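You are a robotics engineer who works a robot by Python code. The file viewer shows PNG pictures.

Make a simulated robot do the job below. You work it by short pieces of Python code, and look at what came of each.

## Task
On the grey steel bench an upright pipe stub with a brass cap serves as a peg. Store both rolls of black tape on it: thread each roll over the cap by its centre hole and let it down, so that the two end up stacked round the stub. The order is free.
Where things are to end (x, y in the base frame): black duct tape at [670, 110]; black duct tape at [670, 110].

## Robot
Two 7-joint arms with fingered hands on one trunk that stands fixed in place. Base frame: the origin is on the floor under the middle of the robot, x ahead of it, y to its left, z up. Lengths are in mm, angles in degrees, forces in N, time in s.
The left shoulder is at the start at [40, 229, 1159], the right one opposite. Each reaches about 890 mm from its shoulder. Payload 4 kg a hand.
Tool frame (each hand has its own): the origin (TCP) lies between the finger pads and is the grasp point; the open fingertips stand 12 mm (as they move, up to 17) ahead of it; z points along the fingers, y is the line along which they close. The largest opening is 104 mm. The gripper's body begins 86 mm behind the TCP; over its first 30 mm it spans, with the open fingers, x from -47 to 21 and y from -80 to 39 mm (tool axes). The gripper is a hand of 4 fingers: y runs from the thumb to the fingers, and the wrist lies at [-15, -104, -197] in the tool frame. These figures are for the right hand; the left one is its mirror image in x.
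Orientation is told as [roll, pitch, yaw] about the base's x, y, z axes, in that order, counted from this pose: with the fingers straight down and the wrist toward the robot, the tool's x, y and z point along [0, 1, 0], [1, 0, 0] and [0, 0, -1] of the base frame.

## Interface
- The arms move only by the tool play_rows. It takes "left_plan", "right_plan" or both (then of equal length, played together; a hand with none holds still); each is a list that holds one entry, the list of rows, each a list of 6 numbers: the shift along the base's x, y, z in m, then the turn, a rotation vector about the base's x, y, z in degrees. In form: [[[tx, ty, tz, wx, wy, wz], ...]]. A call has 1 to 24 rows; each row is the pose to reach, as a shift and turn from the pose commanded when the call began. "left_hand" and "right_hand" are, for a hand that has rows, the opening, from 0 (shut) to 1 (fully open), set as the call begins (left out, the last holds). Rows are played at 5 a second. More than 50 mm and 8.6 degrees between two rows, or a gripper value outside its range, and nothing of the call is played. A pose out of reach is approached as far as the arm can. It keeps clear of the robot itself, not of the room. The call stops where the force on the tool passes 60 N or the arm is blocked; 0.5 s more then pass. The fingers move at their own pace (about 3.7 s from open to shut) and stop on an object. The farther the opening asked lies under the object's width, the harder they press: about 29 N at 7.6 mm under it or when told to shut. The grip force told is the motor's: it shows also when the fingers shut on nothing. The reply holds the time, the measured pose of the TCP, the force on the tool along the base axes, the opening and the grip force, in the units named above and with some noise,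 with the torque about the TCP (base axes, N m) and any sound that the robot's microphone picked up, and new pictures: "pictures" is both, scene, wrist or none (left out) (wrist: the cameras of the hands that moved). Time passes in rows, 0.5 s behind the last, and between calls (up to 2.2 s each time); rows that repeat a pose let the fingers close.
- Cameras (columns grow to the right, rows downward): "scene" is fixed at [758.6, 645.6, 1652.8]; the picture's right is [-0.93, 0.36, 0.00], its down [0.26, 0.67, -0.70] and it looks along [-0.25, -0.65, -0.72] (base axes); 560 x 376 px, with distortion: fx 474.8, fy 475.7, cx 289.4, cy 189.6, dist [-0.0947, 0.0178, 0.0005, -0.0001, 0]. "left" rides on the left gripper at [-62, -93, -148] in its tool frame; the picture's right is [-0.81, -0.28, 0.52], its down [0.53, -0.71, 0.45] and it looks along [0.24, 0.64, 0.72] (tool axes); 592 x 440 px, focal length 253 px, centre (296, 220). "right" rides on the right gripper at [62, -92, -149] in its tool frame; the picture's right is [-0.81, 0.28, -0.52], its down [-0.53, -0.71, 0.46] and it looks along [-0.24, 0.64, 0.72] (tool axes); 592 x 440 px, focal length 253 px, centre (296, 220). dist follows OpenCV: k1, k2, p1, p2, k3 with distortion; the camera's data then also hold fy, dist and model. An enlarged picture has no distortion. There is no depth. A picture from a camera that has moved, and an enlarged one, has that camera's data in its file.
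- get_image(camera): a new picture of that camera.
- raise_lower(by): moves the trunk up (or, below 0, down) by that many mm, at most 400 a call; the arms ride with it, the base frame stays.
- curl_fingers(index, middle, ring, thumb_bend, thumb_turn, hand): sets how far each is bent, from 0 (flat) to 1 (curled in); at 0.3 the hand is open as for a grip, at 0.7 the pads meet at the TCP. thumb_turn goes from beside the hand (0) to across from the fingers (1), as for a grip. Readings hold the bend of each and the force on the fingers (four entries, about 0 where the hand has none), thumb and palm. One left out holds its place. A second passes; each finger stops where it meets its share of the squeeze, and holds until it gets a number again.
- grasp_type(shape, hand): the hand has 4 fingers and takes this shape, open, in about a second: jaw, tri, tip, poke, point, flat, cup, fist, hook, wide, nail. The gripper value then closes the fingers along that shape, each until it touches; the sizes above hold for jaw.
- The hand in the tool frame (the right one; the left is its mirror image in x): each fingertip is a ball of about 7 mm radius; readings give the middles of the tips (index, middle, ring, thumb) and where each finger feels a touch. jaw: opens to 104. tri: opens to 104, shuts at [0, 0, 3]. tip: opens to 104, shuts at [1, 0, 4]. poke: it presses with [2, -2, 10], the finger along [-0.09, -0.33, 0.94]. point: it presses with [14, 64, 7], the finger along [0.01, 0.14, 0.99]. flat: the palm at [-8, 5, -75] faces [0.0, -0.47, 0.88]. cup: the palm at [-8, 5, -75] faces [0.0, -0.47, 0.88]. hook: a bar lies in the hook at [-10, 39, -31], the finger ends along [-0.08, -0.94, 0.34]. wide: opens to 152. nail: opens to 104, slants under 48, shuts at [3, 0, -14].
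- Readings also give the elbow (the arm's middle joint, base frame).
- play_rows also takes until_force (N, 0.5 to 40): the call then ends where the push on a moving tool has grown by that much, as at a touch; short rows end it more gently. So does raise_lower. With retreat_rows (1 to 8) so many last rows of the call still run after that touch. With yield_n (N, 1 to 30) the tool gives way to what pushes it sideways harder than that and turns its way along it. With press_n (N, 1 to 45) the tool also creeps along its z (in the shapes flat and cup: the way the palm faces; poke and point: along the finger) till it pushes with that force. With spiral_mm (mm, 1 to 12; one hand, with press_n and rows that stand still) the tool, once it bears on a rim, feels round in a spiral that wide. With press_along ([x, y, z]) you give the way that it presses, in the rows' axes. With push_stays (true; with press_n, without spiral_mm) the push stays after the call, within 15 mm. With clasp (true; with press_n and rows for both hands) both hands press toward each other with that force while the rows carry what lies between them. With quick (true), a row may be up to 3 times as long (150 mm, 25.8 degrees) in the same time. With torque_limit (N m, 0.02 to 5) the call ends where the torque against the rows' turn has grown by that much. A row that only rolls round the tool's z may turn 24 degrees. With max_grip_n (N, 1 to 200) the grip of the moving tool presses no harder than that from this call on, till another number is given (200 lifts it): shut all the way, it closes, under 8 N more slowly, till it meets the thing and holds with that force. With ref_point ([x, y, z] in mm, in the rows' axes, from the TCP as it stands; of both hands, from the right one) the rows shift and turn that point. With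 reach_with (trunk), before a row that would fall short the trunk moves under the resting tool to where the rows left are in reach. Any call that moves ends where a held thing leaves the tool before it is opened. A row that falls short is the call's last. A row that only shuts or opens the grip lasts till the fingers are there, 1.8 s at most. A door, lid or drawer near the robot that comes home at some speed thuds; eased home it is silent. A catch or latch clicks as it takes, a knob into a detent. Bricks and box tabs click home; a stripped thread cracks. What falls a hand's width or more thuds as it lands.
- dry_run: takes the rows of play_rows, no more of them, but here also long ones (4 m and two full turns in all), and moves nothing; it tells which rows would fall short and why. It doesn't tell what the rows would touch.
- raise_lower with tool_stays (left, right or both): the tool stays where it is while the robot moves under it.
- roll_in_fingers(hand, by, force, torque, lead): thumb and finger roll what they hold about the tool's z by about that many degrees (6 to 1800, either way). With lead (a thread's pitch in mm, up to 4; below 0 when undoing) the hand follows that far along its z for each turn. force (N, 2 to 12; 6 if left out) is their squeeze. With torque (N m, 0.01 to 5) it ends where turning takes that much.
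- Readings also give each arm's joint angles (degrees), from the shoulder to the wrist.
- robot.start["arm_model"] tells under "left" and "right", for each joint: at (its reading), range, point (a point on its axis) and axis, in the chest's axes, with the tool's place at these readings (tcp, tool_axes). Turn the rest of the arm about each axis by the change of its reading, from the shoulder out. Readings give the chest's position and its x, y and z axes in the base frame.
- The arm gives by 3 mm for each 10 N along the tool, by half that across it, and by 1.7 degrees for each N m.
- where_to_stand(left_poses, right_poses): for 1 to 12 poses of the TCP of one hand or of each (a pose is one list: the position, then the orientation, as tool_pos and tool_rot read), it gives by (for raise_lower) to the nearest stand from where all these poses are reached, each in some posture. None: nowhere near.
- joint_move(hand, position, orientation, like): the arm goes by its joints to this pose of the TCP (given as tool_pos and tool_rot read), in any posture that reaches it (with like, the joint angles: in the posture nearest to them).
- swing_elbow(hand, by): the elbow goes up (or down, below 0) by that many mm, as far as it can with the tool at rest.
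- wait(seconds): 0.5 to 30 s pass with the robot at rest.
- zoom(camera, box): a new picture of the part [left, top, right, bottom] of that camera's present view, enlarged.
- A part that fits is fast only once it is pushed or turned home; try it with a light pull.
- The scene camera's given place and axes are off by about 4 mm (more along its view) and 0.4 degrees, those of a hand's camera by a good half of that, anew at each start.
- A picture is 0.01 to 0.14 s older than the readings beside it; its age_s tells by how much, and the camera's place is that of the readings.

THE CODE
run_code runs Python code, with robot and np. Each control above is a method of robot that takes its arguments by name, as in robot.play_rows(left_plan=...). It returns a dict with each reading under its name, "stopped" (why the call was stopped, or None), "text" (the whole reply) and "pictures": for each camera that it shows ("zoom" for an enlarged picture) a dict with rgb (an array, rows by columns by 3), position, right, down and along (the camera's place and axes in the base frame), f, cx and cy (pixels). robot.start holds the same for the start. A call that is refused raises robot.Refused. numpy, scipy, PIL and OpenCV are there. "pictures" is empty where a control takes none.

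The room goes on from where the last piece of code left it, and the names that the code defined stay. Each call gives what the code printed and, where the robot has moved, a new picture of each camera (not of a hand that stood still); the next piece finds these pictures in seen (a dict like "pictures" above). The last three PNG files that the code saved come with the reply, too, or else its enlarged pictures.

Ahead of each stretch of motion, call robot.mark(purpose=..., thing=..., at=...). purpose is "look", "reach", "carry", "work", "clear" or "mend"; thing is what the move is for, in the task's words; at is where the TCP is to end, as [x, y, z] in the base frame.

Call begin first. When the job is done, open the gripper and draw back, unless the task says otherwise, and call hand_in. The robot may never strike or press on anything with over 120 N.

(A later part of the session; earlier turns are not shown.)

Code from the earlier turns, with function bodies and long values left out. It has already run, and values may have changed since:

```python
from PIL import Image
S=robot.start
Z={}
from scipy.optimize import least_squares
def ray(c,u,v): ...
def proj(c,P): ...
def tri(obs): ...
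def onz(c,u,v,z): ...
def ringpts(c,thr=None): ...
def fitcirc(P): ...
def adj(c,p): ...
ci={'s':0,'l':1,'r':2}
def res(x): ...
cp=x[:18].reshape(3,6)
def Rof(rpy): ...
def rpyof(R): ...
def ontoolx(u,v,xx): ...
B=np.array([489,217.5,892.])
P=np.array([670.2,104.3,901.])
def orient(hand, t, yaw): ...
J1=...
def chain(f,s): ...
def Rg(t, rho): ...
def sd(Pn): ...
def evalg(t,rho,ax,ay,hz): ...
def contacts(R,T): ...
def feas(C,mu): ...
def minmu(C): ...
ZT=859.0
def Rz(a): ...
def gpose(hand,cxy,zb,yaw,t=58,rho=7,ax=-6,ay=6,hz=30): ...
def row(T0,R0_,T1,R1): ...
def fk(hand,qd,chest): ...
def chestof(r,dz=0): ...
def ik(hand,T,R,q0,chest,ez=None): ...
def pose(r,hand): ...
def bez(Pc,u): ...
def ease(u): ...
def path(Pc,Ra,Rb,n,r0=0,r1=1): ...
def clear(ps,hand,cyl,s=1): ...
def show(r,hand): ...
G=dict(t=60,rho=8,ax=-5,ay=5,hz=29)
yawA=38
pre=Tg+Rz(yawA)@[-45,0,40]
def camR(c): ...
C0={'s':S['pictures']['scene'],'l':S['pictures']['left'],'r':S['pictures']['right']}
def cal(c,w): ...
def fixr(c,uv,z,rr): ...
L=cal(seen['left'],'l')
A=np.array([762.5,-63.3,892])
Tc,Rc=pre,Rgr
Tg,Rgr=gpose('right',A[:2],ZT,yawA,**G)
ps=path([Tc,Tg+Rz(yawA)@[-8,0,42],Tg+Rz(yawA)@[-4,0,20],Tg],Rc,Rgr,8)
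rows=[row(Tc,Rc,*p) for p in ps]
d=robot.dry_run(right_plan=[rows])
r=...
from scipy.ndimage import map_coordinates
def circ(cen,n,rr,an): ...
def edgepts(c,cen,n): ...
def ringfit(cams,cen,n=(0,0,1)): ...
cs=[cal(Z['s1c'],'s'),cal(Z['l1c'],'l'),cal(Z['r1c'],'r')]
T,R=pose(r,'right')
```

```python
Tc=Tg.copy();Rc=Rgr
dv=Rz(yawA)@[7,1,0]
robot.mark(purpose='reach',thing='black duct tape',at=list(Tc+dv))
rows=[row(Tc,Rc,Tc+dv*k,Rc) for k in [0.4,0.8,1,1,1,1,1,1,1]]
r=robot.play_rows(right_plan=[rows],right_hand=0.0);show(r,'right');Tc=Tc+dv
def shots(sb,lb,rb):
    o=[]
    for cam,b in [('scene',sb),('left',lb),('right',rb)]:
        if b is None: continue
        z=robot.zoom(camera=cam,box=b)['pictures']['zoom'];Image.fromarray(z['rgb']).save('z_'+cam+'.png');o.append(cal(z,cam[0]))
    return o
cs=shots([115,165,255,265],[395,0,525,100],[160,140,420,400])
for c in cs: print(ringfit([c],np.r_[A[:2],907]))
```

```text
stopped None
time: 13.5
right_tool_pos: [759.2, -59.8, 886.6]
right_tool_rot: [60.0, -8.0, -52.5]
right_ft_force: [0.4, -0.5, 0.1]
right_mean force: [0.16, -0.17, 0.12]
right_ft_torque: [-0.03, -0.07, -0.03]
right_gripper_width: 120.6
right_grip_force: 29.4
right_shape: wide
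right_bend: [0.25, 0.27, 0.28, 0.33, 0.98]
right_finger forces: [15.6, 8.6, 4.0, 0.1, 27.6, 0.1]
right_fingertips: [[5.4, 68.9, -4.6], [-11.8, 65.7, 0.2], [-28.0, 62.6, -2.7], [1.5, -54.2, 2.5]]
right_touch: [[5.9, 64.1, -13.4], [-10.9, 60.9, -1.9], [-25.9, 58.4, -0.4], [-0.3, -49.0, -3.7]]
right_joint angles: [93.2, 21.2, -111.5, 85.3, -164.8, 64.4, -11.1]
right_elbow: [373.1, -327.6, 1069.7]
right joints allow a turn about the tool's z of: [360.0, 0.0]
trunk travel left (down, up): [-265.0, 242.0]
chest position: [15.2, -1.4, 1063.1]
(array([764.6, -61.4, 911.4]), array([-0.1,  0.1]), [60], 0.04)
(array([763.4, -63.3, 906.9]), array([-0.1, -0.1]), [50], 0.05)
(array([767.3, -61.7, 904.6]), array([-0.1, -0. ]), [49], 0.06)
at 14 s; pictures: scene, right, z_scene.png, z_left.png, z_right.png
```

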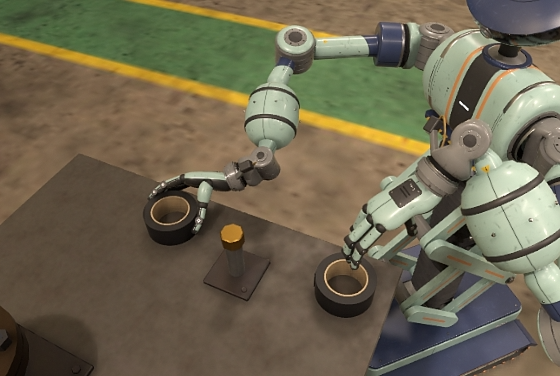

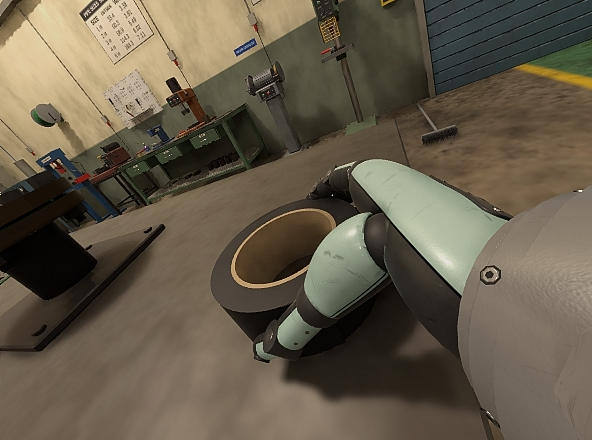

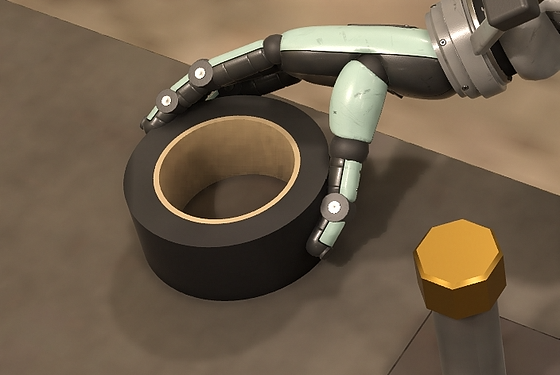

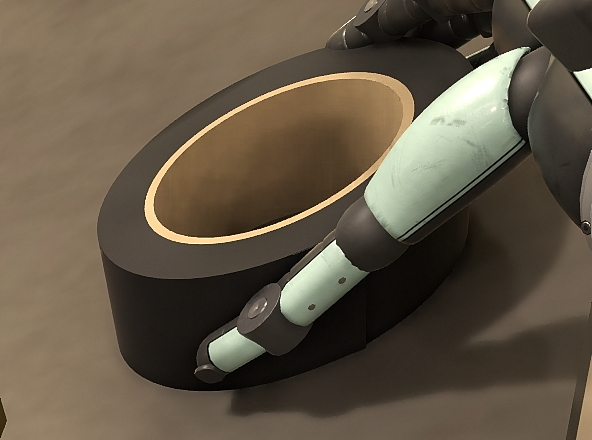

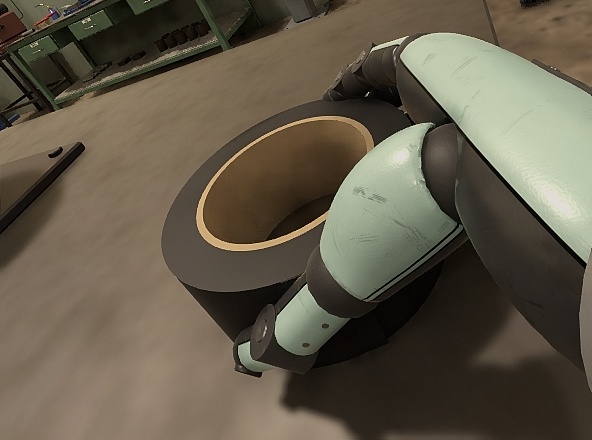

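```python
P=np.array([669.8,104.4,868.])
Tm,_=pose(r,'right')
off=np.array([765,-62,ZT])-Tm   # roll bottom centre from TCP
dy=10
R2=Rz(dy)@Rc;off2=Rz(dy)@off
Th=np.r_[P[:2],987+15]-off2
ps=path([Tc,Tc+[0,0,130],Tc+[0,0,165]+0.25*np.r_[(Th-Tc)[:2],0],Th+[0,0,18]-0.2*np.r_[(Th-Tc)[:2],0],Th],Rc,R2,17,0.2,1)
print([(round(np.linalg.norm((p[0]+off)[:2]-P[:2])),round((p[0]+off)[2]-987)) for p in ps])
rows=[row(Tc,Rc,*p) for p in ps]
d=robot.dry_run(right_plan=[rows+[row(Tc,Rc,P-off2,R2)]]);print(d['text'])
if 'every row is in reach' in d['text']:
    robot.mark(purpose='carry',thing='black duct tape',at=list(P-off2))
    r=robot.play_rows(right_plan=[rows]);show(r,'right');Tc,Rc=Th,R2;print(Tc,rpyof(Rc))
    def boxof(cam,Pw,hw):
        c=robot.get_image(camera=cam)['pictures'][cam];uv=proj(c,Pw)[0];H,W=c['rgb'].shape[:2]
        s=hw*c['f']/((Pw-c['position'])@c['along'])
        return [int(max(0,uv[0]-s*1.3)),int(max(0,uv[1]-s)),int(min(W,uv[0]+s*1.3)),int(min(H,uv[1]+s))]
    top=pose(r,'right')[0]+off2+[0,0,48]
    cs=shots(boxof('scene',top-[0,0,40],95),boxof('left',top-[0,0,40],100),[160,140,420,400])
    for c in cs: print(ringfit([c],top))
```

```text
[(190, -124), (190, -117), (190, -105), (188, -88), (185, -69), (180, -46), (169, -23), (153, -2), (131, 13), (106, 22), (81, 26), (58, 26), (38, 25), (22, 22), (10, 19), (3, 16), (1, 15)]
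every row is in reach
right fingertips at the last pose, as now bent (base frame): [[711.0, 58.0, 912.0], [707.0, 55.0, 893.0], [700.0, 49.0, 880.0], [624.0, 142.0, 887.0]]
stopped None
time: 17.3
right_tool_pos: [662.4, 103.7, 1028.5]
right_tool_rot: [59.8, -8.0, -42.5]
right_ft_force: [0.1, 0.8, -2.4]
right_ft_torque: [0.0, -0.02, 0.01]
right_gripper_width: 118.7
right_grip_force: 29.0
right_shape: wide
right_bend: [0.25, 0.27, 0.28, 0.33, 0.98]
right_finger forces: [15.0, 8.8, 3.3, 0.0, 26.7, 0.0]
right_fingertips: [[6.0, 69.1, -4.6], [-10.9, 65.5, 0.4], [-28.0, 62.6, -2.7], [-0.2, -54.6, 2.0]]
right_touch: [[6.4, 63.8, -13.2], [-11.4, 61.0, 0.4], [-25.9, 58.9, -0.5], [0.8, -49.3, -7.4]]
right_joint angles: [107.9, 9.1, -103.0, 94.9, -147.4, 75.4, -18.5]
right_elbow: [371.4, -252.4, 1159.4]
right joints allow a turn about the tool's z of: [290.0, -30.0]
trunk travel left (down, up): [-265.0, 242.0]
chest position: [13.7, 0.5, 1058.1]
[ 663.70608904  105.55941763 1029.6       ] [ 60.  -8. -42.]
(array([ 668.3,  102.7, 1050.6]), array([0.1, 0.3]), [60], 0.05)
(array([ 667.5,  101.3, 1047.9]), array([0.1, 0.1]), [46], 0.08)
(array([ 670.3,  104.1, 1046.1]), array([0.2, 0.2]), [48], 0.07)
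at 17 s; pictures: scene, right, z_scene.png, z_left.png, z_right.png
```

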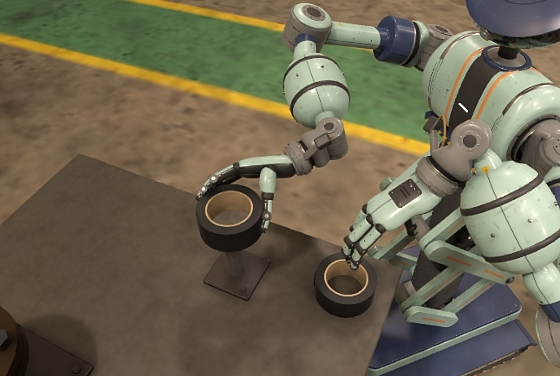

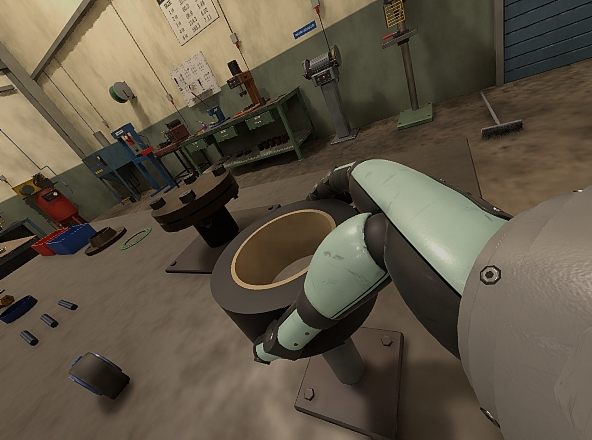

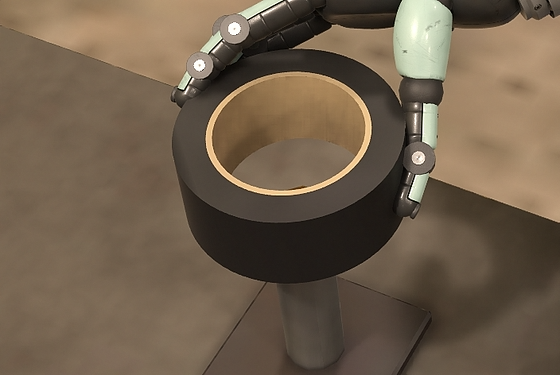

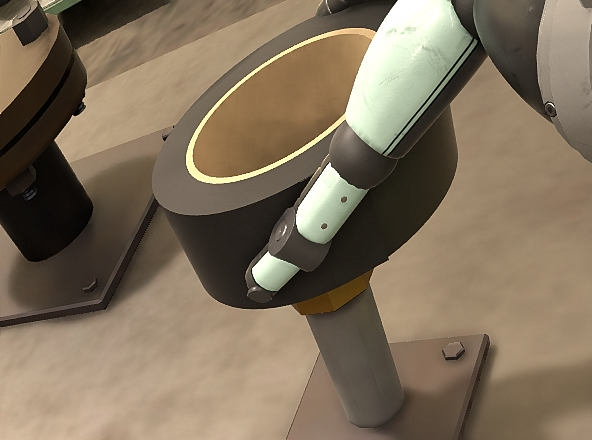

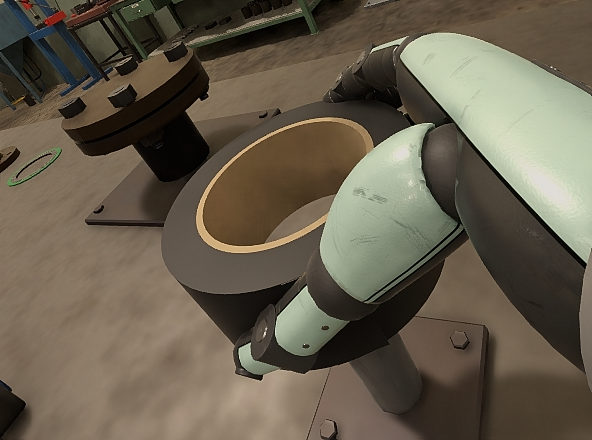

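```python
Te=Tc+[1,1.3,-137]
robot.mark(purpose='carry',thing='black duct tape',at=list(Te+[0,0,4]))
rows=[row(Tc,Rc,Tc+np.r_[(Te-Tc)[:2],(Te-Tc)[2]*k],Rc) for k in np.arange(1,15)/14]
r=robot.play_rows(right_plan=[rows],until_force=3.5);show(r,'right')
top=pose(r,'right')[0]+off2+[0,0,48];print(top)
cs=shots(boxof('scene',top,95),boxof('left',top,100),[160,120,420,400])
for c in cs:
    try: print(ringfit([c],top))
    except Exception as e: print(e)
```

```text
stopped stopped in row 14 (right hand): the force on the tool changed by as much as was asked; the commanded pose now lies on the row's line, as far along as the tool got
time: 23.4
right_tool_pos: [664.5, 105.9, 898.9]
right_tool_rot: [59.8, -8.1, -42.5]
right_ft_force: [0.3, 0.1, -1.8]
right_ft_torque: [-0.02, -0.03, 0.01]
right_gripper_width: 118.5
right_grip_force: 28.4
right_shape: wide
right_bend: [0.25, 0.27, 0.28, 0.33, 0.97]
right_finger forces: [13.7, 9.7, 4.4, 0.1, 27.4, 0.0]
right_fingertips: [[6.0, 69.1, -4.6], [-10.9, 65.5, 0.4], [-28.0, 62.6, -2.7], [-0.2, -54.6, 2.0]]
right_touch: [[6.8, 63.7, -12.9], [-11.7, 60.7, -0.2], [-25.9, 59.0, 0.2], [-0.2, -49.3, -7.4]]
right_joint angles: [96.0, 6.4, -111.2, 92.7, -161.2, 74.9, -8.4]
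right_elbow: [383.1, -241.6, 1083.4]
right joints allow a turn about the tool's z of: [280.0, -20.0]
trunk travel left (down, up): [-264.0, 243.0]
chest position: [13.5, 0.6, 1058.2]
stopped in row 14 (right hand): the force on the tool changed by as much as was asked; the commanded pose now lies on the row's line, as far along as the tool got
[670.59391096 104.74058237 919.3       ]
(array([670.1, 103.9, 919.3]), array([-0.2,  0.2]), [49], 0.05)
(array([668.8, 103.8, 917.3]), array([-0.2, -0. ]), [45], 0.04)
(array([672.4, 105.2, 914.7]), array([0.1, 0. ]), [38], 0.04)
at 23 s; pictures: scene, right, z_scene.png, z_left.png, z_right.png
```

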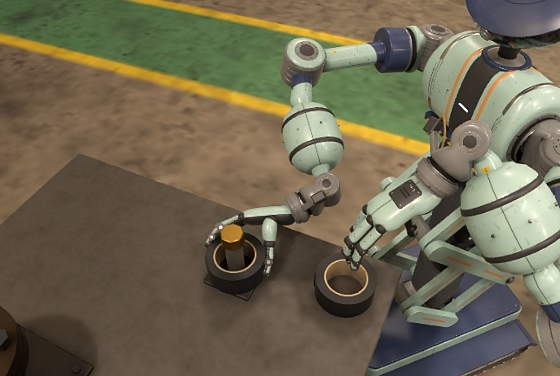

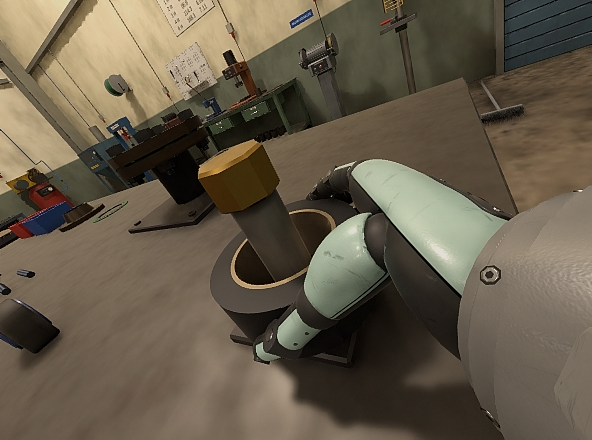

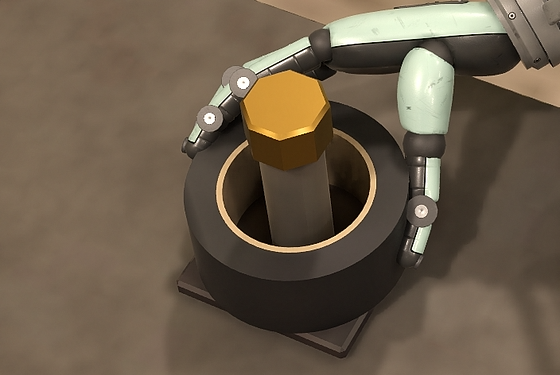

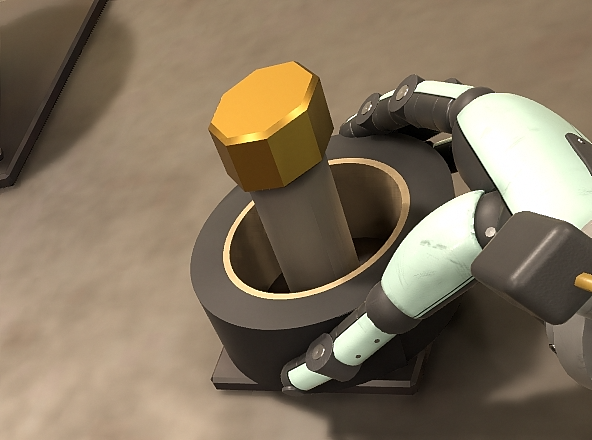

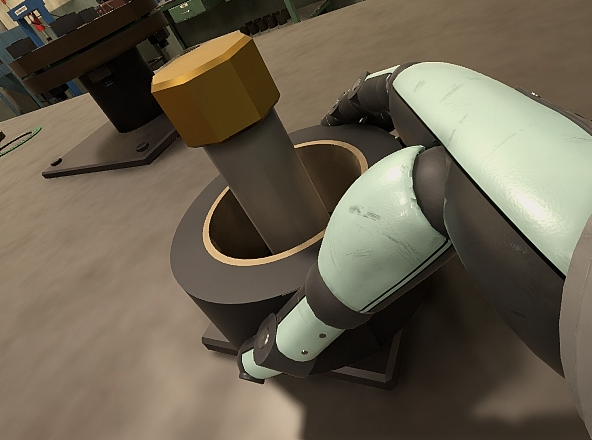

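```python
T,_=pose(r,'right');R=Rc
Te=np.array([615,-70,1000.]);Re=Rz(45)@Rg(48,4)
ps=[(T,R)]*4+path([T,T+Rz(48)@[-70,0,25],T+Rz(48)@[-110,-15,80],Te],R,Re,12,0.25,1)
print(clear(ps,'right',np.r_[P[:2],57.5,918]),clear(ps,'right',np.r_[P[:2],23,988]))
rows=[row(T,R,*p) for p in ps]
d=robot.dry_run(right_plan=[rows]);print(d['text'])
if 'every row is in reach' in d['text']:
    robot.mark(purpose='clear',thing='black duct tape',at=list(Te))
    r=robot.play_rows(right_plan=[rows],right_hand=1.0);show(r,'right')
cs=shots([295,235,395,335],[315,210,460,335],None)
for c in cs:
    try: print(ringfit([c],np.r_[B[:2],907]))
    except Exception as e: print(e)
T,R=pose(r,'left')
for t in [60,50]:
  for yaw in [-100,-90,-80,-70]:
    g=dict(G);g['t']=t
    Tg,Rgr=gpose('left',B[:2],ZT,yaw,**g);Tp,Rp=gpose('left',P[:2],917,yaw+20,**g)
    print(t,yaw,robot.dry_run(left_plan=[[row(T,R,*x) for x in [(Tg+Rz(yaw)@[-30,0,45],Rgr),(Tg,Rgr),(Tg+[20,0,150],Rgr),(Tp+[0,0,95],Rp),(Tp,Rp),(Tp+Rz(yaw)@[-90,0,70],Rp)]]])['text'].split('\n')[0])
    qq,e,pts=ik('left',Tg,Rgr,np.array([90,50,-100,110,150,-90,10.]),chestof(r));print('   ',np.round(qq),round(e,1),np.round(pts[3]))
```

```text
[3, 3, 3, 3, 5, 12, 22, 35, 52, 69, 86, 103, 117, 127, 134, 136] [33, 33, 33, 33, 36, 45, 55, 68, 82, 95, 107, 117, 127, 135, 141, 143]
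every row is in reach
right fingertips at the last pose, as now bent (base frame): [[662.0, -118.0, 1010.0], [654.0, -122.0, 995.0], [644.0, -130.0, 983.0], [576.0, -30.0, 993.0]]
stopped None
time: 28.3
right_tool_pos: [615.3, -71.4, 999.2]
right_tool_rot: [48.1, -4.0, -45.3]
right_ft_force: [0.1, -0.1, 0.3]
right_ft_torque: [-0.04, -0.02, -0.01]
right_gripper_width: 152.0
right_grip_force: 0.0
right_shape: wide
right_bend: [0.15, 0.16, 0.13, 0.0, 1.0]
right_finger forces: [0.1, 0.0, 0.0, 0.0, 0.0, 0.0]
right_fingertips: [[6.5, 81.8, -13.2], [-11.5, 83.4, -13.5], [-28.2, 82.6, -16.6], [0.1, -82.9, -14.8]]
right_joint angles: [114.1, 34.4, -107.3, 117.5, -136.8, 76.5, -25.5]
right_elbow: [317.8, -399.8, 1173.6]
right joints allow a turn about the tool's z of: [360.0, -30.0]
trunk travel left (down, up): [-264.0, 243.0]
chest position: [13.3, 0.5, 1057.6]
(array([490.1, 219. , 909.8]), array([-0.1, -0.1]), [54], 0.05)
(array([488.7, 218.7, 906.9]), array([-0.2,  0.2]), [60], 0.06)
60 -100 every row is in reach
    [ 77.  79. -92. 111. 157. -23. -17.] 0.0 [ 130.  562. 1035.]
60 -90 every row is in reach
    [ 81.  82. -99. 119. 144.  -9.  -1.] 0.0 [ 112.  567. 1042.]
60 -80 every row is in reach
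    [ 115.   82. -136.  127.  164.    8.  -17.] 0.0 [ 110.  567. 1067.]
60 -70 every row is in reach
    [ 123.   80. -147.  134.  164.   25.  -14.] 0.5 [ 116.  565. 1079.]
50 -100 every row is in reach
    [  88.   80. -100.  116.  129.  -21.    8.] 0.0 [ 129.  563. 1050.]
50 -90 every row is in reach
    [ 83.  82. -96. 123.  85. -15.  54.] 0.0 [ 113.  567. 1046.]
50 -80 every row is in reach
    [ 65.  83. -78. 130.  43. -23.  98.] 0.0 [ 104.  568. 1034.]
50 -70 every row is in reach
    [ 65.  82. -78. 136.  23. -35. 121.] 0.0 [ 108.  567. 1031.]
at 28 s; pictures: scene, right, z_scene.png, z_left.png
```

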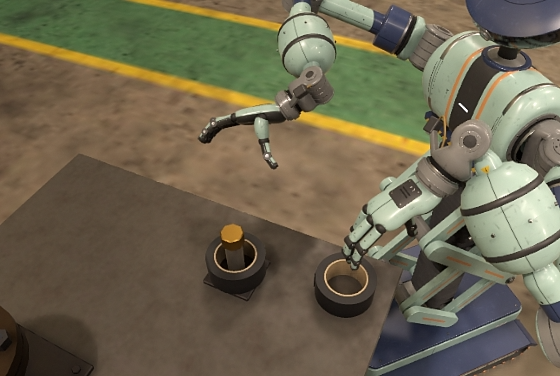

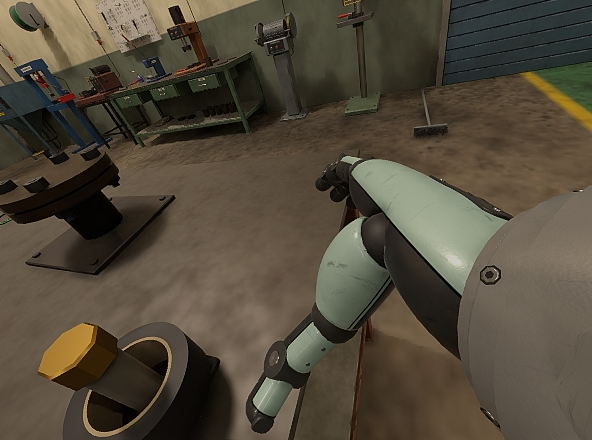

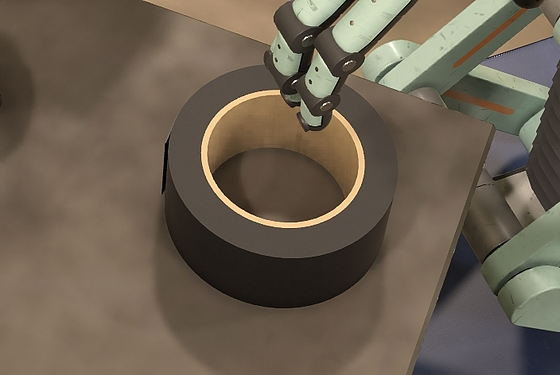

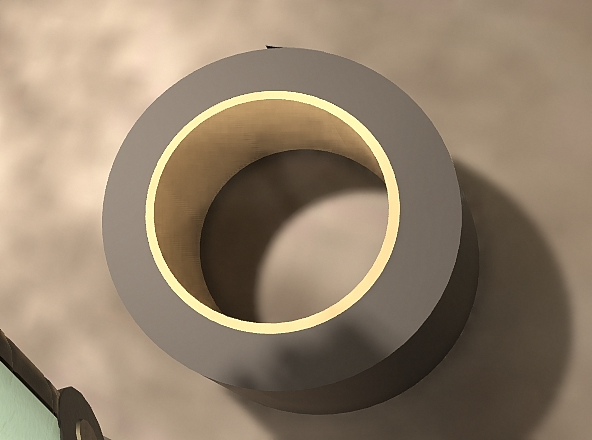

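```python
L0=cal(S['pictures']['left'],'l');L1=cal(robot.get_image(camera='left')['pictures']['left'],'l')
print('side bench corner',tri([(L0,273,345),(L1,258,352)]),onz(L0,273,345,859),'own corner',onz(L0,469,394,859),onz(L0,275,326,859))
T,R=pose(r,'left')
for t,yaw,dy in [(50,-105,10),(50,-100,0),(45,-100,0),(45,-95,0),(45,-90,0),(42,-90,0)]:
    g=dict(t=t,rho=8,ax=0,ay=6,hz=27)
    Tg,Rgr=gpose('left',B[:2],ZT,yaw,**g);Tp,Rp=gpose('left',P[:2],917,yaw+dy,**g)
    qq=np.array(r['left_joint angles']);prev=(T,R);print(t,yaw,dy,np.round(contacts(Rg(t,8),np.array([0,6,27]))[1:],1))
    for x in [(Tg,Rgr),(Tp+[0,0,90],Rp),(Tp,Rp),(Tp+Rz(yaw)@[-130,0,90],Rp)]:
        for p in path([prev[0],x[0]],prev[1],x[1],6): qq,e,pts=ik('left',*p,qq,chestof(r))
        prev=x;print('   ',np.round(qq),round(e,1),np.round(pts[3]),np.round(pts[5]))
```

```text
side bench corner (array([616.79166188, 684.0604986 , 527.53317875]), [16.2, 16.2]) [518.23623466 472.70112838 859.        ] own corner [356.44561699 209.39378806 859.        ] [549.22927159 459.43841055 859.        ]
50 -105 10 [10.2  1.  16.6]
    [ 23.  64. -20. 113. 104. -47.  19.] 0.0 [127. 534. 921.] [409. 405. 986.]
    [ 68.  33. -38.  85.  77. -61.  44.] 0.0 [322. 404. 967.] [ 559.  275. 1134.]
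    [ 58.  34. -39.  86.  76. -53.  40.] 0.0 [299. 409. 920.] [ 559.  275. 1044.]
    [ 70.  37. -33.  66.  90. -67.  22.] 0.0 [313. 426. 986.] [ 592.  401. 1134.]
50 -100 0 [10.2  1.  16.6]
    [ 23.  68. -23. 116. 100. -40.  26.] 0.0 [116. 545. 941.] [393. 398. 986.]
    [ 69.  33. -39.  80.  84. -62.  36.] 0.0 [326. 401. 975.] [ 574.  284. 1134.]
    [ 60.  34. -40.  82.  84. -54.  31.] 0.0 [305. 405. 928.] [ 574.  284. 1044.]
    [ 72.  38. -34.  64.  95. -70.  16.] 0.0 [313. 427. 992.] [ 597.  412. 1134.]
45 -100 0 [11.8  1.1 12.1]
    [ 27.  70. -27. 119.  94. -40.  32.] 0.0 [121. 549. 954.] [390. 387. 999.]
    [ 71.  33. -41.  81.  81. -64.  37.] 0.0 [329. 400. 984.] [ 570.  274. 1147.]
    [ 62.  34. -42.  83.  79. -56.  33.] 0.0 [309. 407. 937.] [ 570.  274. 1057.]
    [ 73.  38. -36.  65.  92. -70.  17.] 0.0 [314. 429. 999.] [ 593.  402. 1147.]
45 -95 0 [11.8  1.1 12.1]
    [ 28.  73. -30. 122.  85. -35.  43.] 0.0 [114. 555. 970.] [375. 378. 999.]
    [ 71.  34. -42.  85.  75. -62.  46.] 0.0 [325. 407. 983.] [ 556.  265. 1147.]
    [ 61.  36. -44.  87.  73. -54.  43.] 0.0 [304. 414. 937.] [ 556.  265. 1057.]
    [ 70.  42. -36.  75.  88. -66.  27.] 0.0 [297. 448. 991.] [ 567.  395. 1147.]
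45 -90 0 [11.8  1.1 12.1]
    [ 28.  75. -32. 125.  73. -33.  57.] 0.0 [109. 558. 979.] [362. 368. 999.]
    [ 71.  35. -43.  89.  69. -62.  54.] 0.0 [322. 411. 981.] [ 542.  254. 1147.]
    [ 61.  37. -45.  91.  65. -53.  52.] 0.0 [300. 418. 935.] [ 542.  254. 1057.]
    [ 68.  46. -37.  83.  83. -64.  37.] 0.0 [282. 463. 985.] [ 542.  384. 1147.]
42 -90 0 [13.   1.3  9.1]
    [ 30.  74. -33. 126.  70. -37.  59.] 0.0 [114. 557. 977.] [ 361.  361. 1007.]
    [ 72.  34. -44.  89.  67. -65.  54.] 0.0 [326. 407. 986.] [ 541.  248. 1155.]
    [ 62.  36. -45.  92.  63. -56.  53.] 0.0 [304. 415. 939.] [ 541.  248. 1065.]
    [ 69.  45. -37.  83.  81. -65.  37.] 0.0 [285. 461. 989.] [ 541.  378. 1155.]
at 28 s; pictures: none, as the robot has not moved
```

```python
J1['t']=np.array([[4,-33,-92],[2,-47,-56],[0,-67,-30],[0,-83,-15]])
B=np.array([489,218,892.]);yawB=-100
GL=dict(t=53,rho=8,ax=-1,ay=5,hz=27)
Tg,Rgr=gpose('left',B[:2],ZT,yawB,**GL)
pre=Tg+Rz(yawB)@[-18,0,48]
T,R=pose(r,'left')
def mk(T,R):
    ps=path([T,pre+Rz(yawB)@[-18,0,45],pre],R,Rgr,13,0,1);return ps,[row(T,R,*p) for p in ps]
ps,rows=mk(T,R)
print(clear(ps+[(Tg,Rgr)],'left',np.r_[B[:2],57.5,907]),clear(ps+[(Tg,Rgr)],'left',np.r_[P[:2],58,918]))
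Tp,Rp=gpose('left',P[:2],917,yawB+8,**GL)
d=robot.dry_run(left_plan=[rows+[row(T,R,Tg,Rgr),row(T,R,Tp+[0,0,90],Rp),row(T,R,Tp,Rp)]]);print(d['text'])
if 'every row is in reach' in d['text']:
    robot.mark(purpose='reach',thing='black duct tape',at=list(Tg))
    r=robot.grasp_type(shape='wide',hand='left')
    r=robot.play_rows(left_plan=[rows],left_hand=1.0);show(r,'left');print(pre,rpyof(Rgr));Tc,Rc=pre,Rgr
    cs=shots([275,225,435,335],[110,190,420,420],None)
    for c in cs:
        try: print(ringfit([c],np.r_[B[:2],907]))
        except Exception as e: print(e)
```

```text
[143, 138, 130, 121, 109, 97, 83, 70, 58, 48, 41, 37, 36, 6] [187, 183, 176, 168, 158, 148, 138, 128, 120, 113, 109, 106, 105, 87]
every row is in reach
left fingertips at the last pose, as now bent (base frame): [[719.0, 97.0, 954.0], [722.0, 106.0, 940.0], [725.0, 120.0, 929.0], [604.0, 105.0, 934.0]]
stopped None
time: 32.9
left_tool_pos: [484.6, 237.8, 932.7]
left_tool_rot: [-52.8, -8.0, -9.9]
left_ft_force: [0.7, 0.9, 0.2]
left_ft_torque: [-0.02, 0.03, -0.01]
left_gripper_width: 152.1
left_grip_force: 0.2
left_shape: wide
left_bend: [0.15, 0.16, 0.13, 0.0, 1.0]
left_finger forces: [0.0, 0.0, 0.0, 0.1, 0.1, 0.0]
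left_fingertips: [[-6.4, 82.9, -14.2], [11.2, 83.1, -12.5], [27.2, 82.8, -17.2], [0.3, -83.2, -15.0]]
left_joint angles: [24.5, 77.4, -22.4, 117.8, 114.8, -36.8, 21.7]
left_elbow: [97.2, 561.9, 992.1]
left joints allow a turn about the tool's z of: [180.0, -160.0]
trunk travel left (down, up): [-264.0, 243.0]
chest position: [14.0, 1.0, 1059.3]
[487.37527661 237.5795882  934.        ] [-53.  -8. -10.]
(array([489.3, 217.8, 908.1]), array([-0.4, -0.1]), [33], 0.05)
(array([489.9, 216.9, 906.3]), array([-0.4, -0.1]), [43], 0.06)
at 33 s; pictures: scene, left, z_scene.png, z_left.png
```

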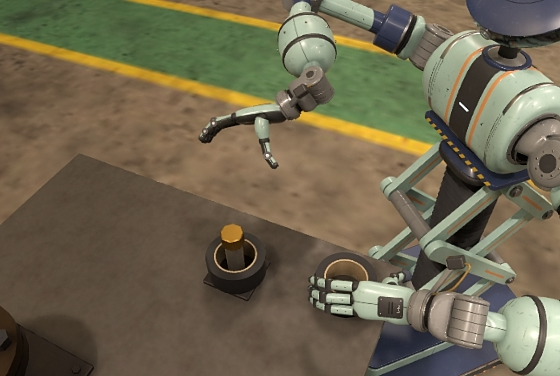

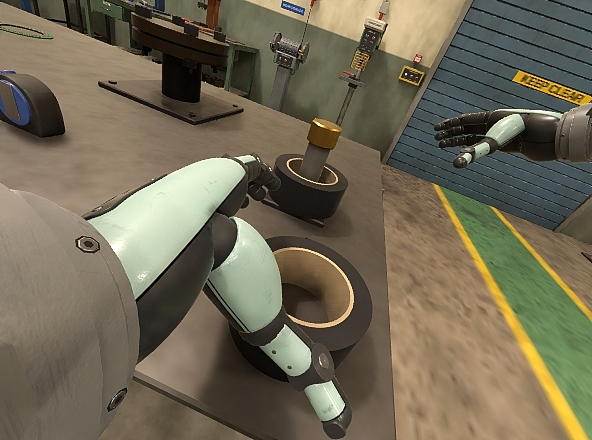

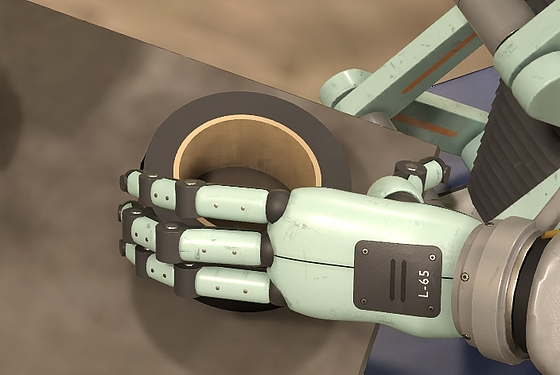

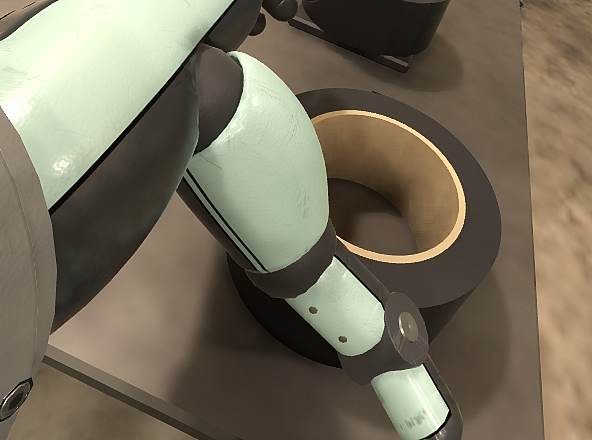

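```python
B[:2]=[489.5,217.5]
Tg,Rgr=gpose('left',B[:2],ZT,yawB,**GL)
T,_=pose(r,'left')
ps=path([T,Tg+Rz(yawB)@[-9,0,18],Tg],Rc,Rgr,6)
rows=[row(T,Rc,*p) for p in ps]
robot.mark(purpose='reach',thing='black duct tape',at=list(Tg))
r=robot.play_rows(left_plan=[rows],until_force=8);show(r,'left');print(Tg)
cs=shots(None,[172,140,432,400],None)
f=ringfit(cs,np.r_[B[:2],907]);print(f)
if r['stopped'] is None and np.linalg.norm(f[0][:2]-B[:2])<4 and f[3]<0.3:
    r=robot.play_rows(left_plan=[[[0]*6]*7],left_hand=0.0);show(r,'left')
    cs=shots([275,225,435,335],[172,140,432,400],None)
    for c in cs: print(ringfit([c],np.r_[B[:2],907]))
```

```text
stopped None
time: 35.5
left_tool_pos: [485.0, 218.5, 885.9]
left_tool_rot: [-52.9, -8.0, -9.9]
left_ft_force: [0.2, -0.5, 0.8]
left_ft_torque: [-0.04, 0.02, 0.03]
left_gripper_width: 152.1
left_grip_force: 0.1
left_shape: wide
left_bend: [0.15, 0.16, 0.13, 0.0, 1.0]
left_finger forces: [0.0, 0.0, 0.1, 0.0, 0.0, 0.0]
left_fingertips: [[-6.4, 82.9, -14.2], [11.2, 83.1, -12.5], [27.2, 82.8, -17.2], [0.3, -83.2, -15.0]]
left_joint angles: [21.8, 73.5, -26.0, 118.1, 108.9, -32.9, 21.3]
left_elbow: [109.0, 553.5, 968.8]
left joints allow a turn about the tool's z of: [180.0, -160.0]
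trunk travel left (down, up): [-264.0, 243.0]
chest position: [14.1, 1.0, 1059.3]
[484.74960941 219.35304864 886.        ]
(array([489.2, 217.8, 907.2]), array([-0.4,  0. ]), [49], 0.06)
stopped None
time: 39.2
left_tool_pos: [485.5, 217.9, 885.9]
left_tool_rot: [-52.9, -8.1, -9.9]
left_ft_force: [-0.7, 1.1, -0.2]
left_mean force: [0.03, 0.23, 0.07]
left_ft_torque: [-0.02, -0.09, 0.03]
left_gripper_width: 117.6
left_grip_force: 18.9
left_shape: wide
left_bend: [0.26, 0.27, 0.3, 0.38, 0.98]
left_finger forces: [7.2, 6.1, 0.7, 0.1, 13.7, 0.0]
left_fingertips: [[-5.8, 68.5, -4.3], [10.8, 64.3, 0.9], [26.6, 60.1, -0.1], [-0.5, -57.7, 0.9]]
left_touch: [[-6.3, 63.2, -14.0], [10.8, 59.1, 0.8], [25.5, 55.3, 0.8], [-0.5, -52.5, 1.5]]
left_joint angles: [21.8, 73.5, -26.0, 118.1, 108.8, -32.8, 21.3]
left_elbow: [104.1, 555.8, 968.7]
left joints allow a turn about the tool's z of: [180.0, -160.0]
trunk travel left (down, up): [-264.0, 243.0]
chest position: [14.0, 1.0, 1059.3]
(array([488.3, 216.8, 910. ]), array([-0.,  0.]), [40], 0.05)
(array([488.3, 216.1, 907.7]), array([-0.5,  0.1]), [47], 0.08)
at 39 s; pictures: scene, left, z_scene.png, z_left.png
```

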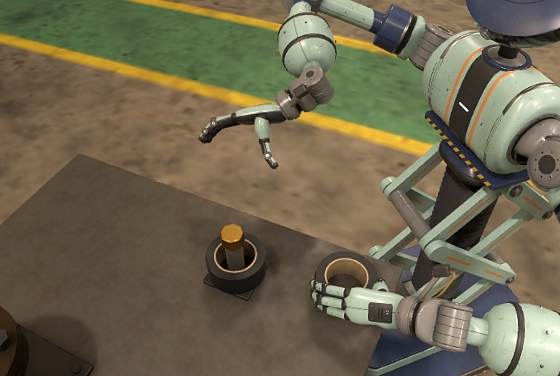

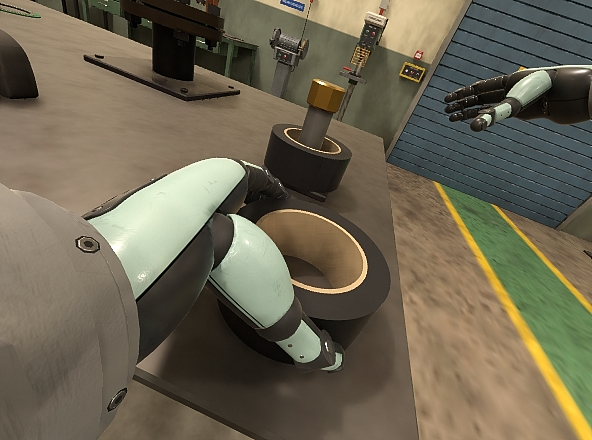

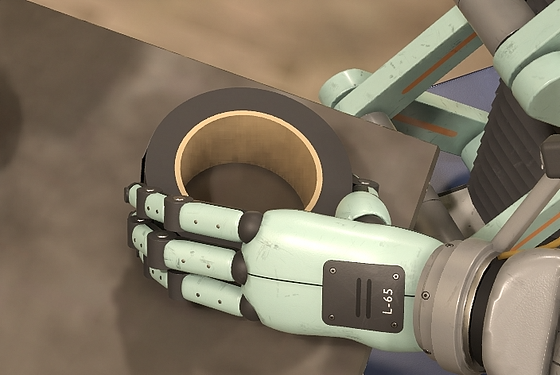

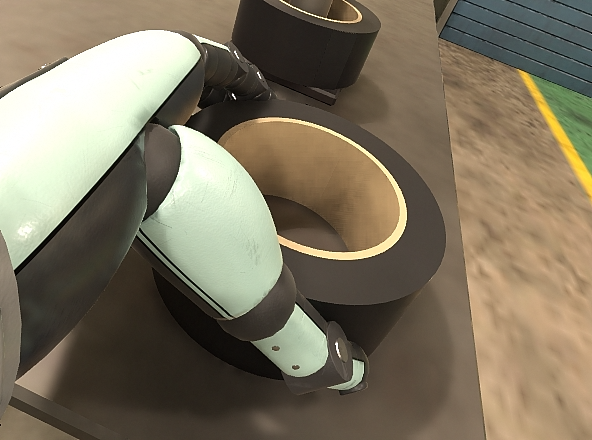

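```python
Tc,_=pose(r,'left');Rc=Rgr
off=np.array([488.3,216.2,ZT])-Tc
dy=8
R2=Rz(dy)@Rc;off2=Rz(dy)@off
Th=np.r_[P[:2],987+15]-off2
ps=path([Tc,Tc+[0,0,130],Tc+[0,0,165]+0.25*np.r_[(Th-Tc)[:2],0],Th+[0,0,18]-0.2*np.r_[(Th-Tc)[:2],0],Th],Rc,R2,18,0.2,1)
print([(round(np.linalg.norm((p[0]+off)[:2]-P[:2])),round((p[0]+off)[2]-987)) for p in ps])
rows=[row(Tc,Rc,*p) for p in ps]
d=robot.dry_run(left_plan=[rows+[row(Tc,Rc,P+[0,0,48]-off2,R2)]]);print(d['text'])
if 'every row is in reach' in d['text']:
    robot.mark(purpose='carry',thing='black duct tape',at=list(P+[0,0,49]-off2))
    r=robot.play_rows(left_plan=[rows]);show(r,'left');Tc,Rc=Th,R2;print(Tc,rpyof(Rc))
    top=pose(r,'left')[0]+off2+[0,0,48];print(top)
    cs=shots(boxof('scene',top-[0,0,40],95),[172,140,432,440],boxof('right',top-[0,0,60],110))
    for c in cs[:2]: print(ringfit([c],top))
```

```text
[(213, -126), (213, -119), (213, -107), (211, -91), (208, -72), (202, -51), (192, -28), (175, -7), (153, 8), (128, 19), (102, 24), (77, 26), (55, 26), (36, 24), (20, 21), (9, 18), (2, 16), (0, 15)]
every row is in reach
left fingertips at the last pose, as now bent (base frame): [[733.0, 104.0, 960.0], [731.0, 110.0, 943.0], [729.0, 121.0, 930.0], [609.0, 107.0, 935.0]]
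stopped None
time: 43.9
left_tool_pos: [667.2, 106.3, 1028.8]
left_tool_rot: [-53.2, -8.0, -1.8]
left_ft_force: [0.1, -0.6, -2.1]
left_ft_torque: [0.0, 0.01, 0.01]
left_gripper_width: 104.4
left_grip_force: 29.1
left_shape: wide
left_bend: [0.26, 0.27, 0.29, 0.37, 0.98]
left_finger forces: [15.8, 12.7, 2.1, 0.1, 30.1, 0.0]
left_fingertips: [[-5.8, 68.5, -4.3], [11.0, 65.3, 0.6], [27.6, 61.2, -1.3], [1.7, -56.4, 1.7]]
left_touch: [[-5.0, 63.9, -13.3], [10.5, 61.7, -0.3], [26.3, 56.4, 1.0], [1.5, -50.7, 1.7]]
left_joint angles: [66.8, 38.5, -41.8, 91.5, 76.7, -54.8, 52.3]
left_elbow: [307.3, 427.1, 970.1]
left joints allow a turn about the tool's z of: [90.0, -120.0]
trunk travel left (down, up): [-264.0, 243.0]
chest position: [13.5, -0.1, 1060.3]
[ 666.79065514  105.69377103 1028.9       ] [-53.  -8.  -2.]
[ 670.20934486  105.00622897 1049.9       ]
(array([ 669.8,  105.2, 1051.8]), array([-0.2,  0.2]), [34], 0.04)
(array([ 670.8,  103.3, 1049.8]), array([-0.5, -0.2]), [47], 0.09)
at 44 s; pictures: scene, left, z_scene.png, z_left.png, z_right.png
```

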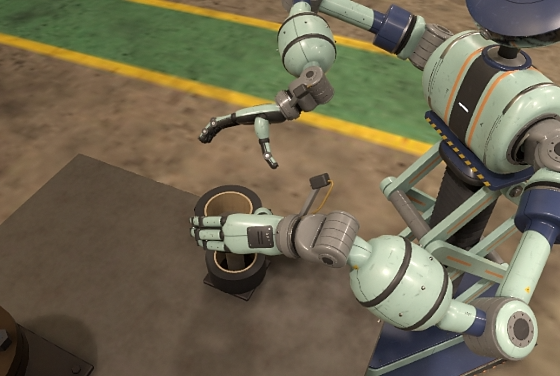

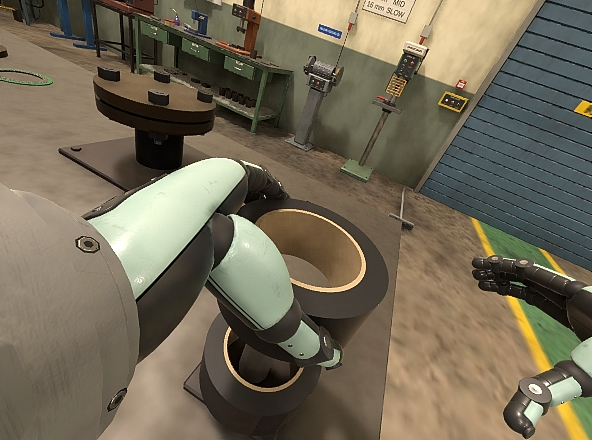

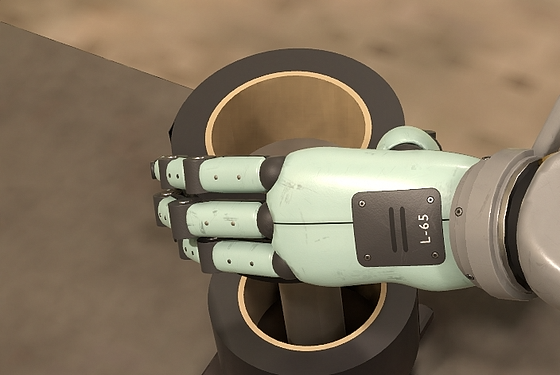

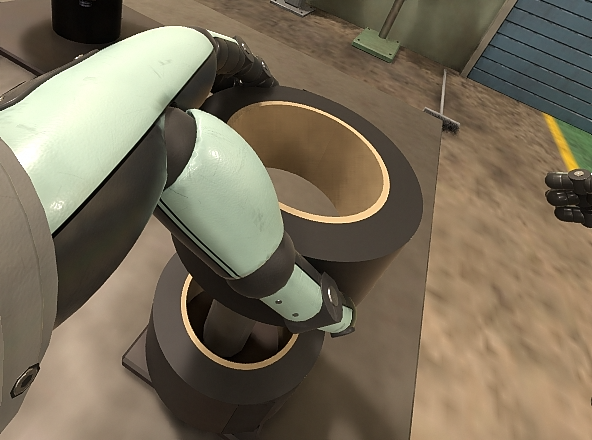

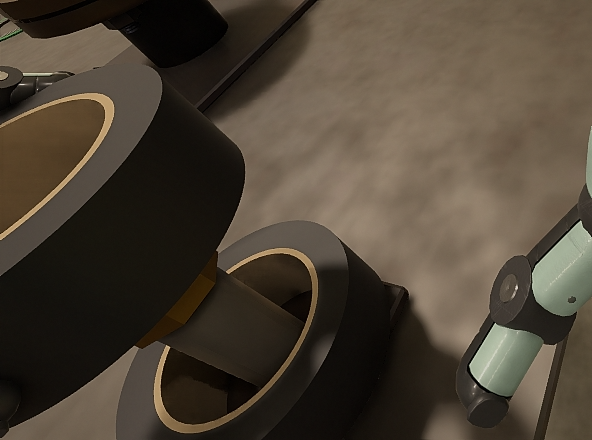

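```python
robot.mark(purpose='carry',thing='black duct tape',at=list(Tc+[0,0,-85]))
rows=[[0,0,-0.090*k/9,0,0,0] for k in range(1,10)]
r=robot.play_rows(left_plan=[rows],until_force=3.5);show(r,'left')
top=pose(r,'left')[0]+off2+[0,0,48];print(top)
cs=shots(boxof('scene',top-[0,0,20],95),[172,140,432,440],boxof('right',top-[0,0,40],110))
for c in cs[:2]:
    try: print(ringfit([c],top))
    except Exception as e: print(e)
```

```text
stopped stopped in row 9 (left hand): the force on the tool changed by as much as was asked; the commanded pose now lies on the row's line, as far along as the tool got
time: 48.2
left_tool_pos: [665.6, 106.3, 945.5]
left_tool_rot: [-52.9, -7.9, -1.8]
left_ft_force: [-0.6, -0.4, -2.7]
left_ft_torque: [0.02, 0.02, -0.03]
left_gripper_width: 103.9
left_grip_force: 28.6
left_shape: wide
left_bend: [0.25, 0.27, 0.29, 0.37, 0.98]
left_finger forces: [15.6, 12.1, 2.6, 0.1, 29.2, 0.0]
left_fingertips: [[-6.4, 69.3, -4.5], [11.0, 65.3, 0.6], [26.9, 61.0, 0.0], [1.7, -56.4, 1.7]]
left_touch: [[-5.1, 64.9, -13.1], [11.2, 61.0, 0.3], [26.2, 56.6, 0.9], [1.2, -51.3, 2.6]]
left_joint angles: [57.9, 39.7, -43.4, 92.4, 75.1, -46.8, 48.3]
left_elbow: [288.1, 435.0, 930.0]
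left joints allow a turn about the tool's z of: [90.0, -130.0]
trunk travel left (down, up): [-264.0, 243.0]
chest position: [15.3, 0.6, 1059.3]
stopped in row 9 (left hand): the force on the tool changed by as much as was asked; the commanded pose now lies on the row's line, as far along as the tool got
[668.60934486 105.00622897 966.6       ]
(array([669.8, 105.4, 968. ]), array([-0.2,  0. ]), [36], 0.04)
(array([670.1, 103.7, 965.1]), array([-0.7, -0.2]), [34], 0.1)
at 48 s; pictures: scene, left, z_scene.png, z_left.png, z_right.png
```

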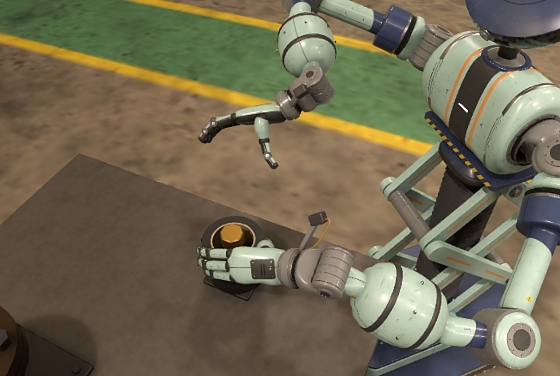

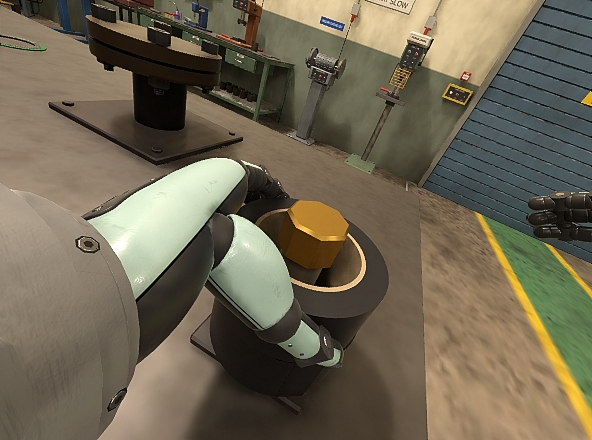

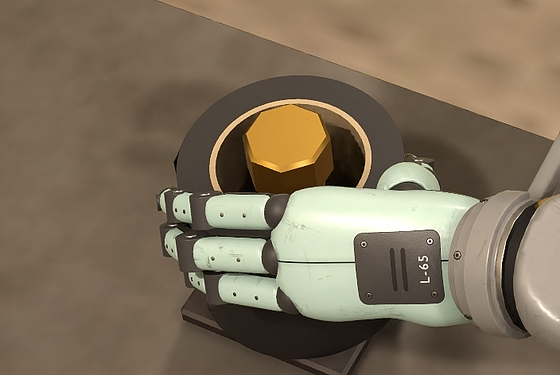

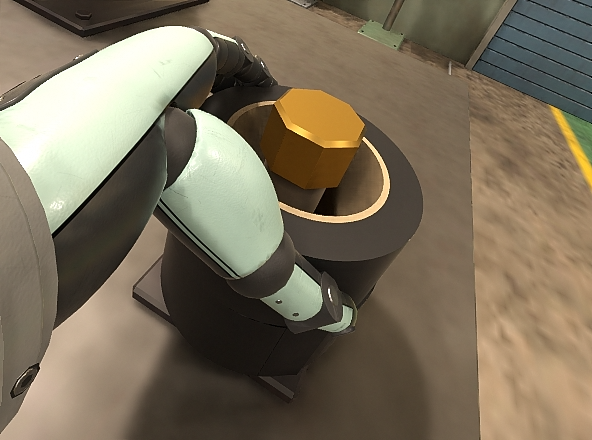

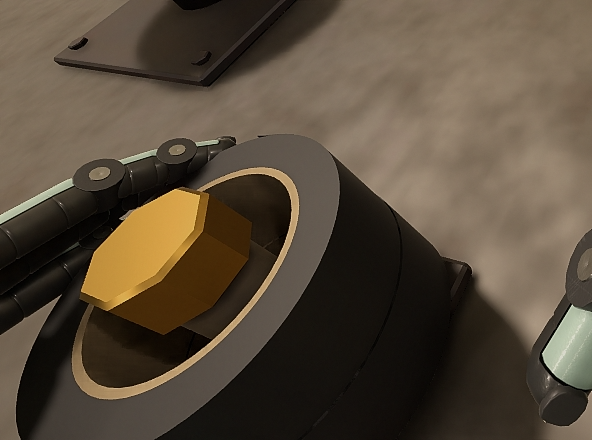

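```python
T,_=pose(r,'left');R=Rc
Te=np.array([585,255,1040.])
ps=[(T,R)]*5+path([T,T+[0,60,30],T+[-20,115,75],Te],R,R,11)
print(clear(ps,'left',np.r_[P[:2],57.5,965]),clear(ps,'left',np.r_[P[:2],23,988]))
rows=[row(T,R,*p) for p in ps]
d=robot.dry_run(left_plan=[rows]);print(d['text'])
if 'every row is in reach' in d['text']:
    robot.mark(purpose='clear',thing='black duct tape',at=list(Te))
    r=robot.play_rows(left_plan=[rows],left_hand=1.0);show(r,'left')
top=np.r_[P[:2],965]
cs=shots(boxof('scene',top-[0,0,35],95),boxof('left',top-[0,0,35],100),boxof('right',top-[0,0,40],110))
for c in cs:
    try: print(ringfit([c],top))
    except Exception as e: print(e)
```

```text
[6, 6, 6, 6, 6, 8, 16, 25, 38, 56, 75, 94, 109, 120, 127, 129] [30, 30, 30, 30, 30, 34, 44, 52, 60, 75, 92, 109, 124, 136, 143, 145]
every row is in reach
left fingertips at the last pose, as now bent (base frame): [[653.0, 253.0, 1056.0], [652.0, 259.0, 1039.0], [650.0, 269.0, 1026.0], [531.0, 256.0, 1029.0]]
stopped None
time: 53.3
left_tool_pos: [585.9, 255.7, 1040.5]
left_tool_rot: [-53.1, -8.1, -1.8]
left_ft_force: [0.0, 0.3, -0.7]
left_ft_torque: [-0.03, 0.02, 0.01]
left_gripper_width: 152.3
left_grip_force: 0.0
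left_shape: wide
left_bend: [0.14, 0.16, 0.13, 0.0, 1.0]
left_finger forces: [0.0, 0.0, 0.0, 0.0, 0.1, 0.0]
left_fingertips: [[-5.7, 81.9, -13.4], [11.3, 82.9, -13.3], [28.5, 82.9, -17.5], [-0.6, -84.3, -15.1]]
left_joint angles: [55.6, 61.8, -29.7, 100.9, 98.5, -56.1, 40.0]
left_elbow: [200.3, 524.6, 979.0]
left joints allow a turn about the tool's z of: [110.0, -140.0]
trunk travel left (down, up): [-264.0, 243.0]
chest position: [15.0, 0.6, 1058.8]
(array([672.1, 105.3, 967.9]), array([-0.1,  0. ]), [60], 0.04)
(array([672.3, 103.5, 966.9]), array([-0.3,  0.1]), [52], 0.06)
(array([672.9, 104.9, 963.3]), array([ 0. , -0.1]), [51], 0.04)
at 53 s; pictures: scene, left, z_scene.png, z_left.png, z_right.png
```

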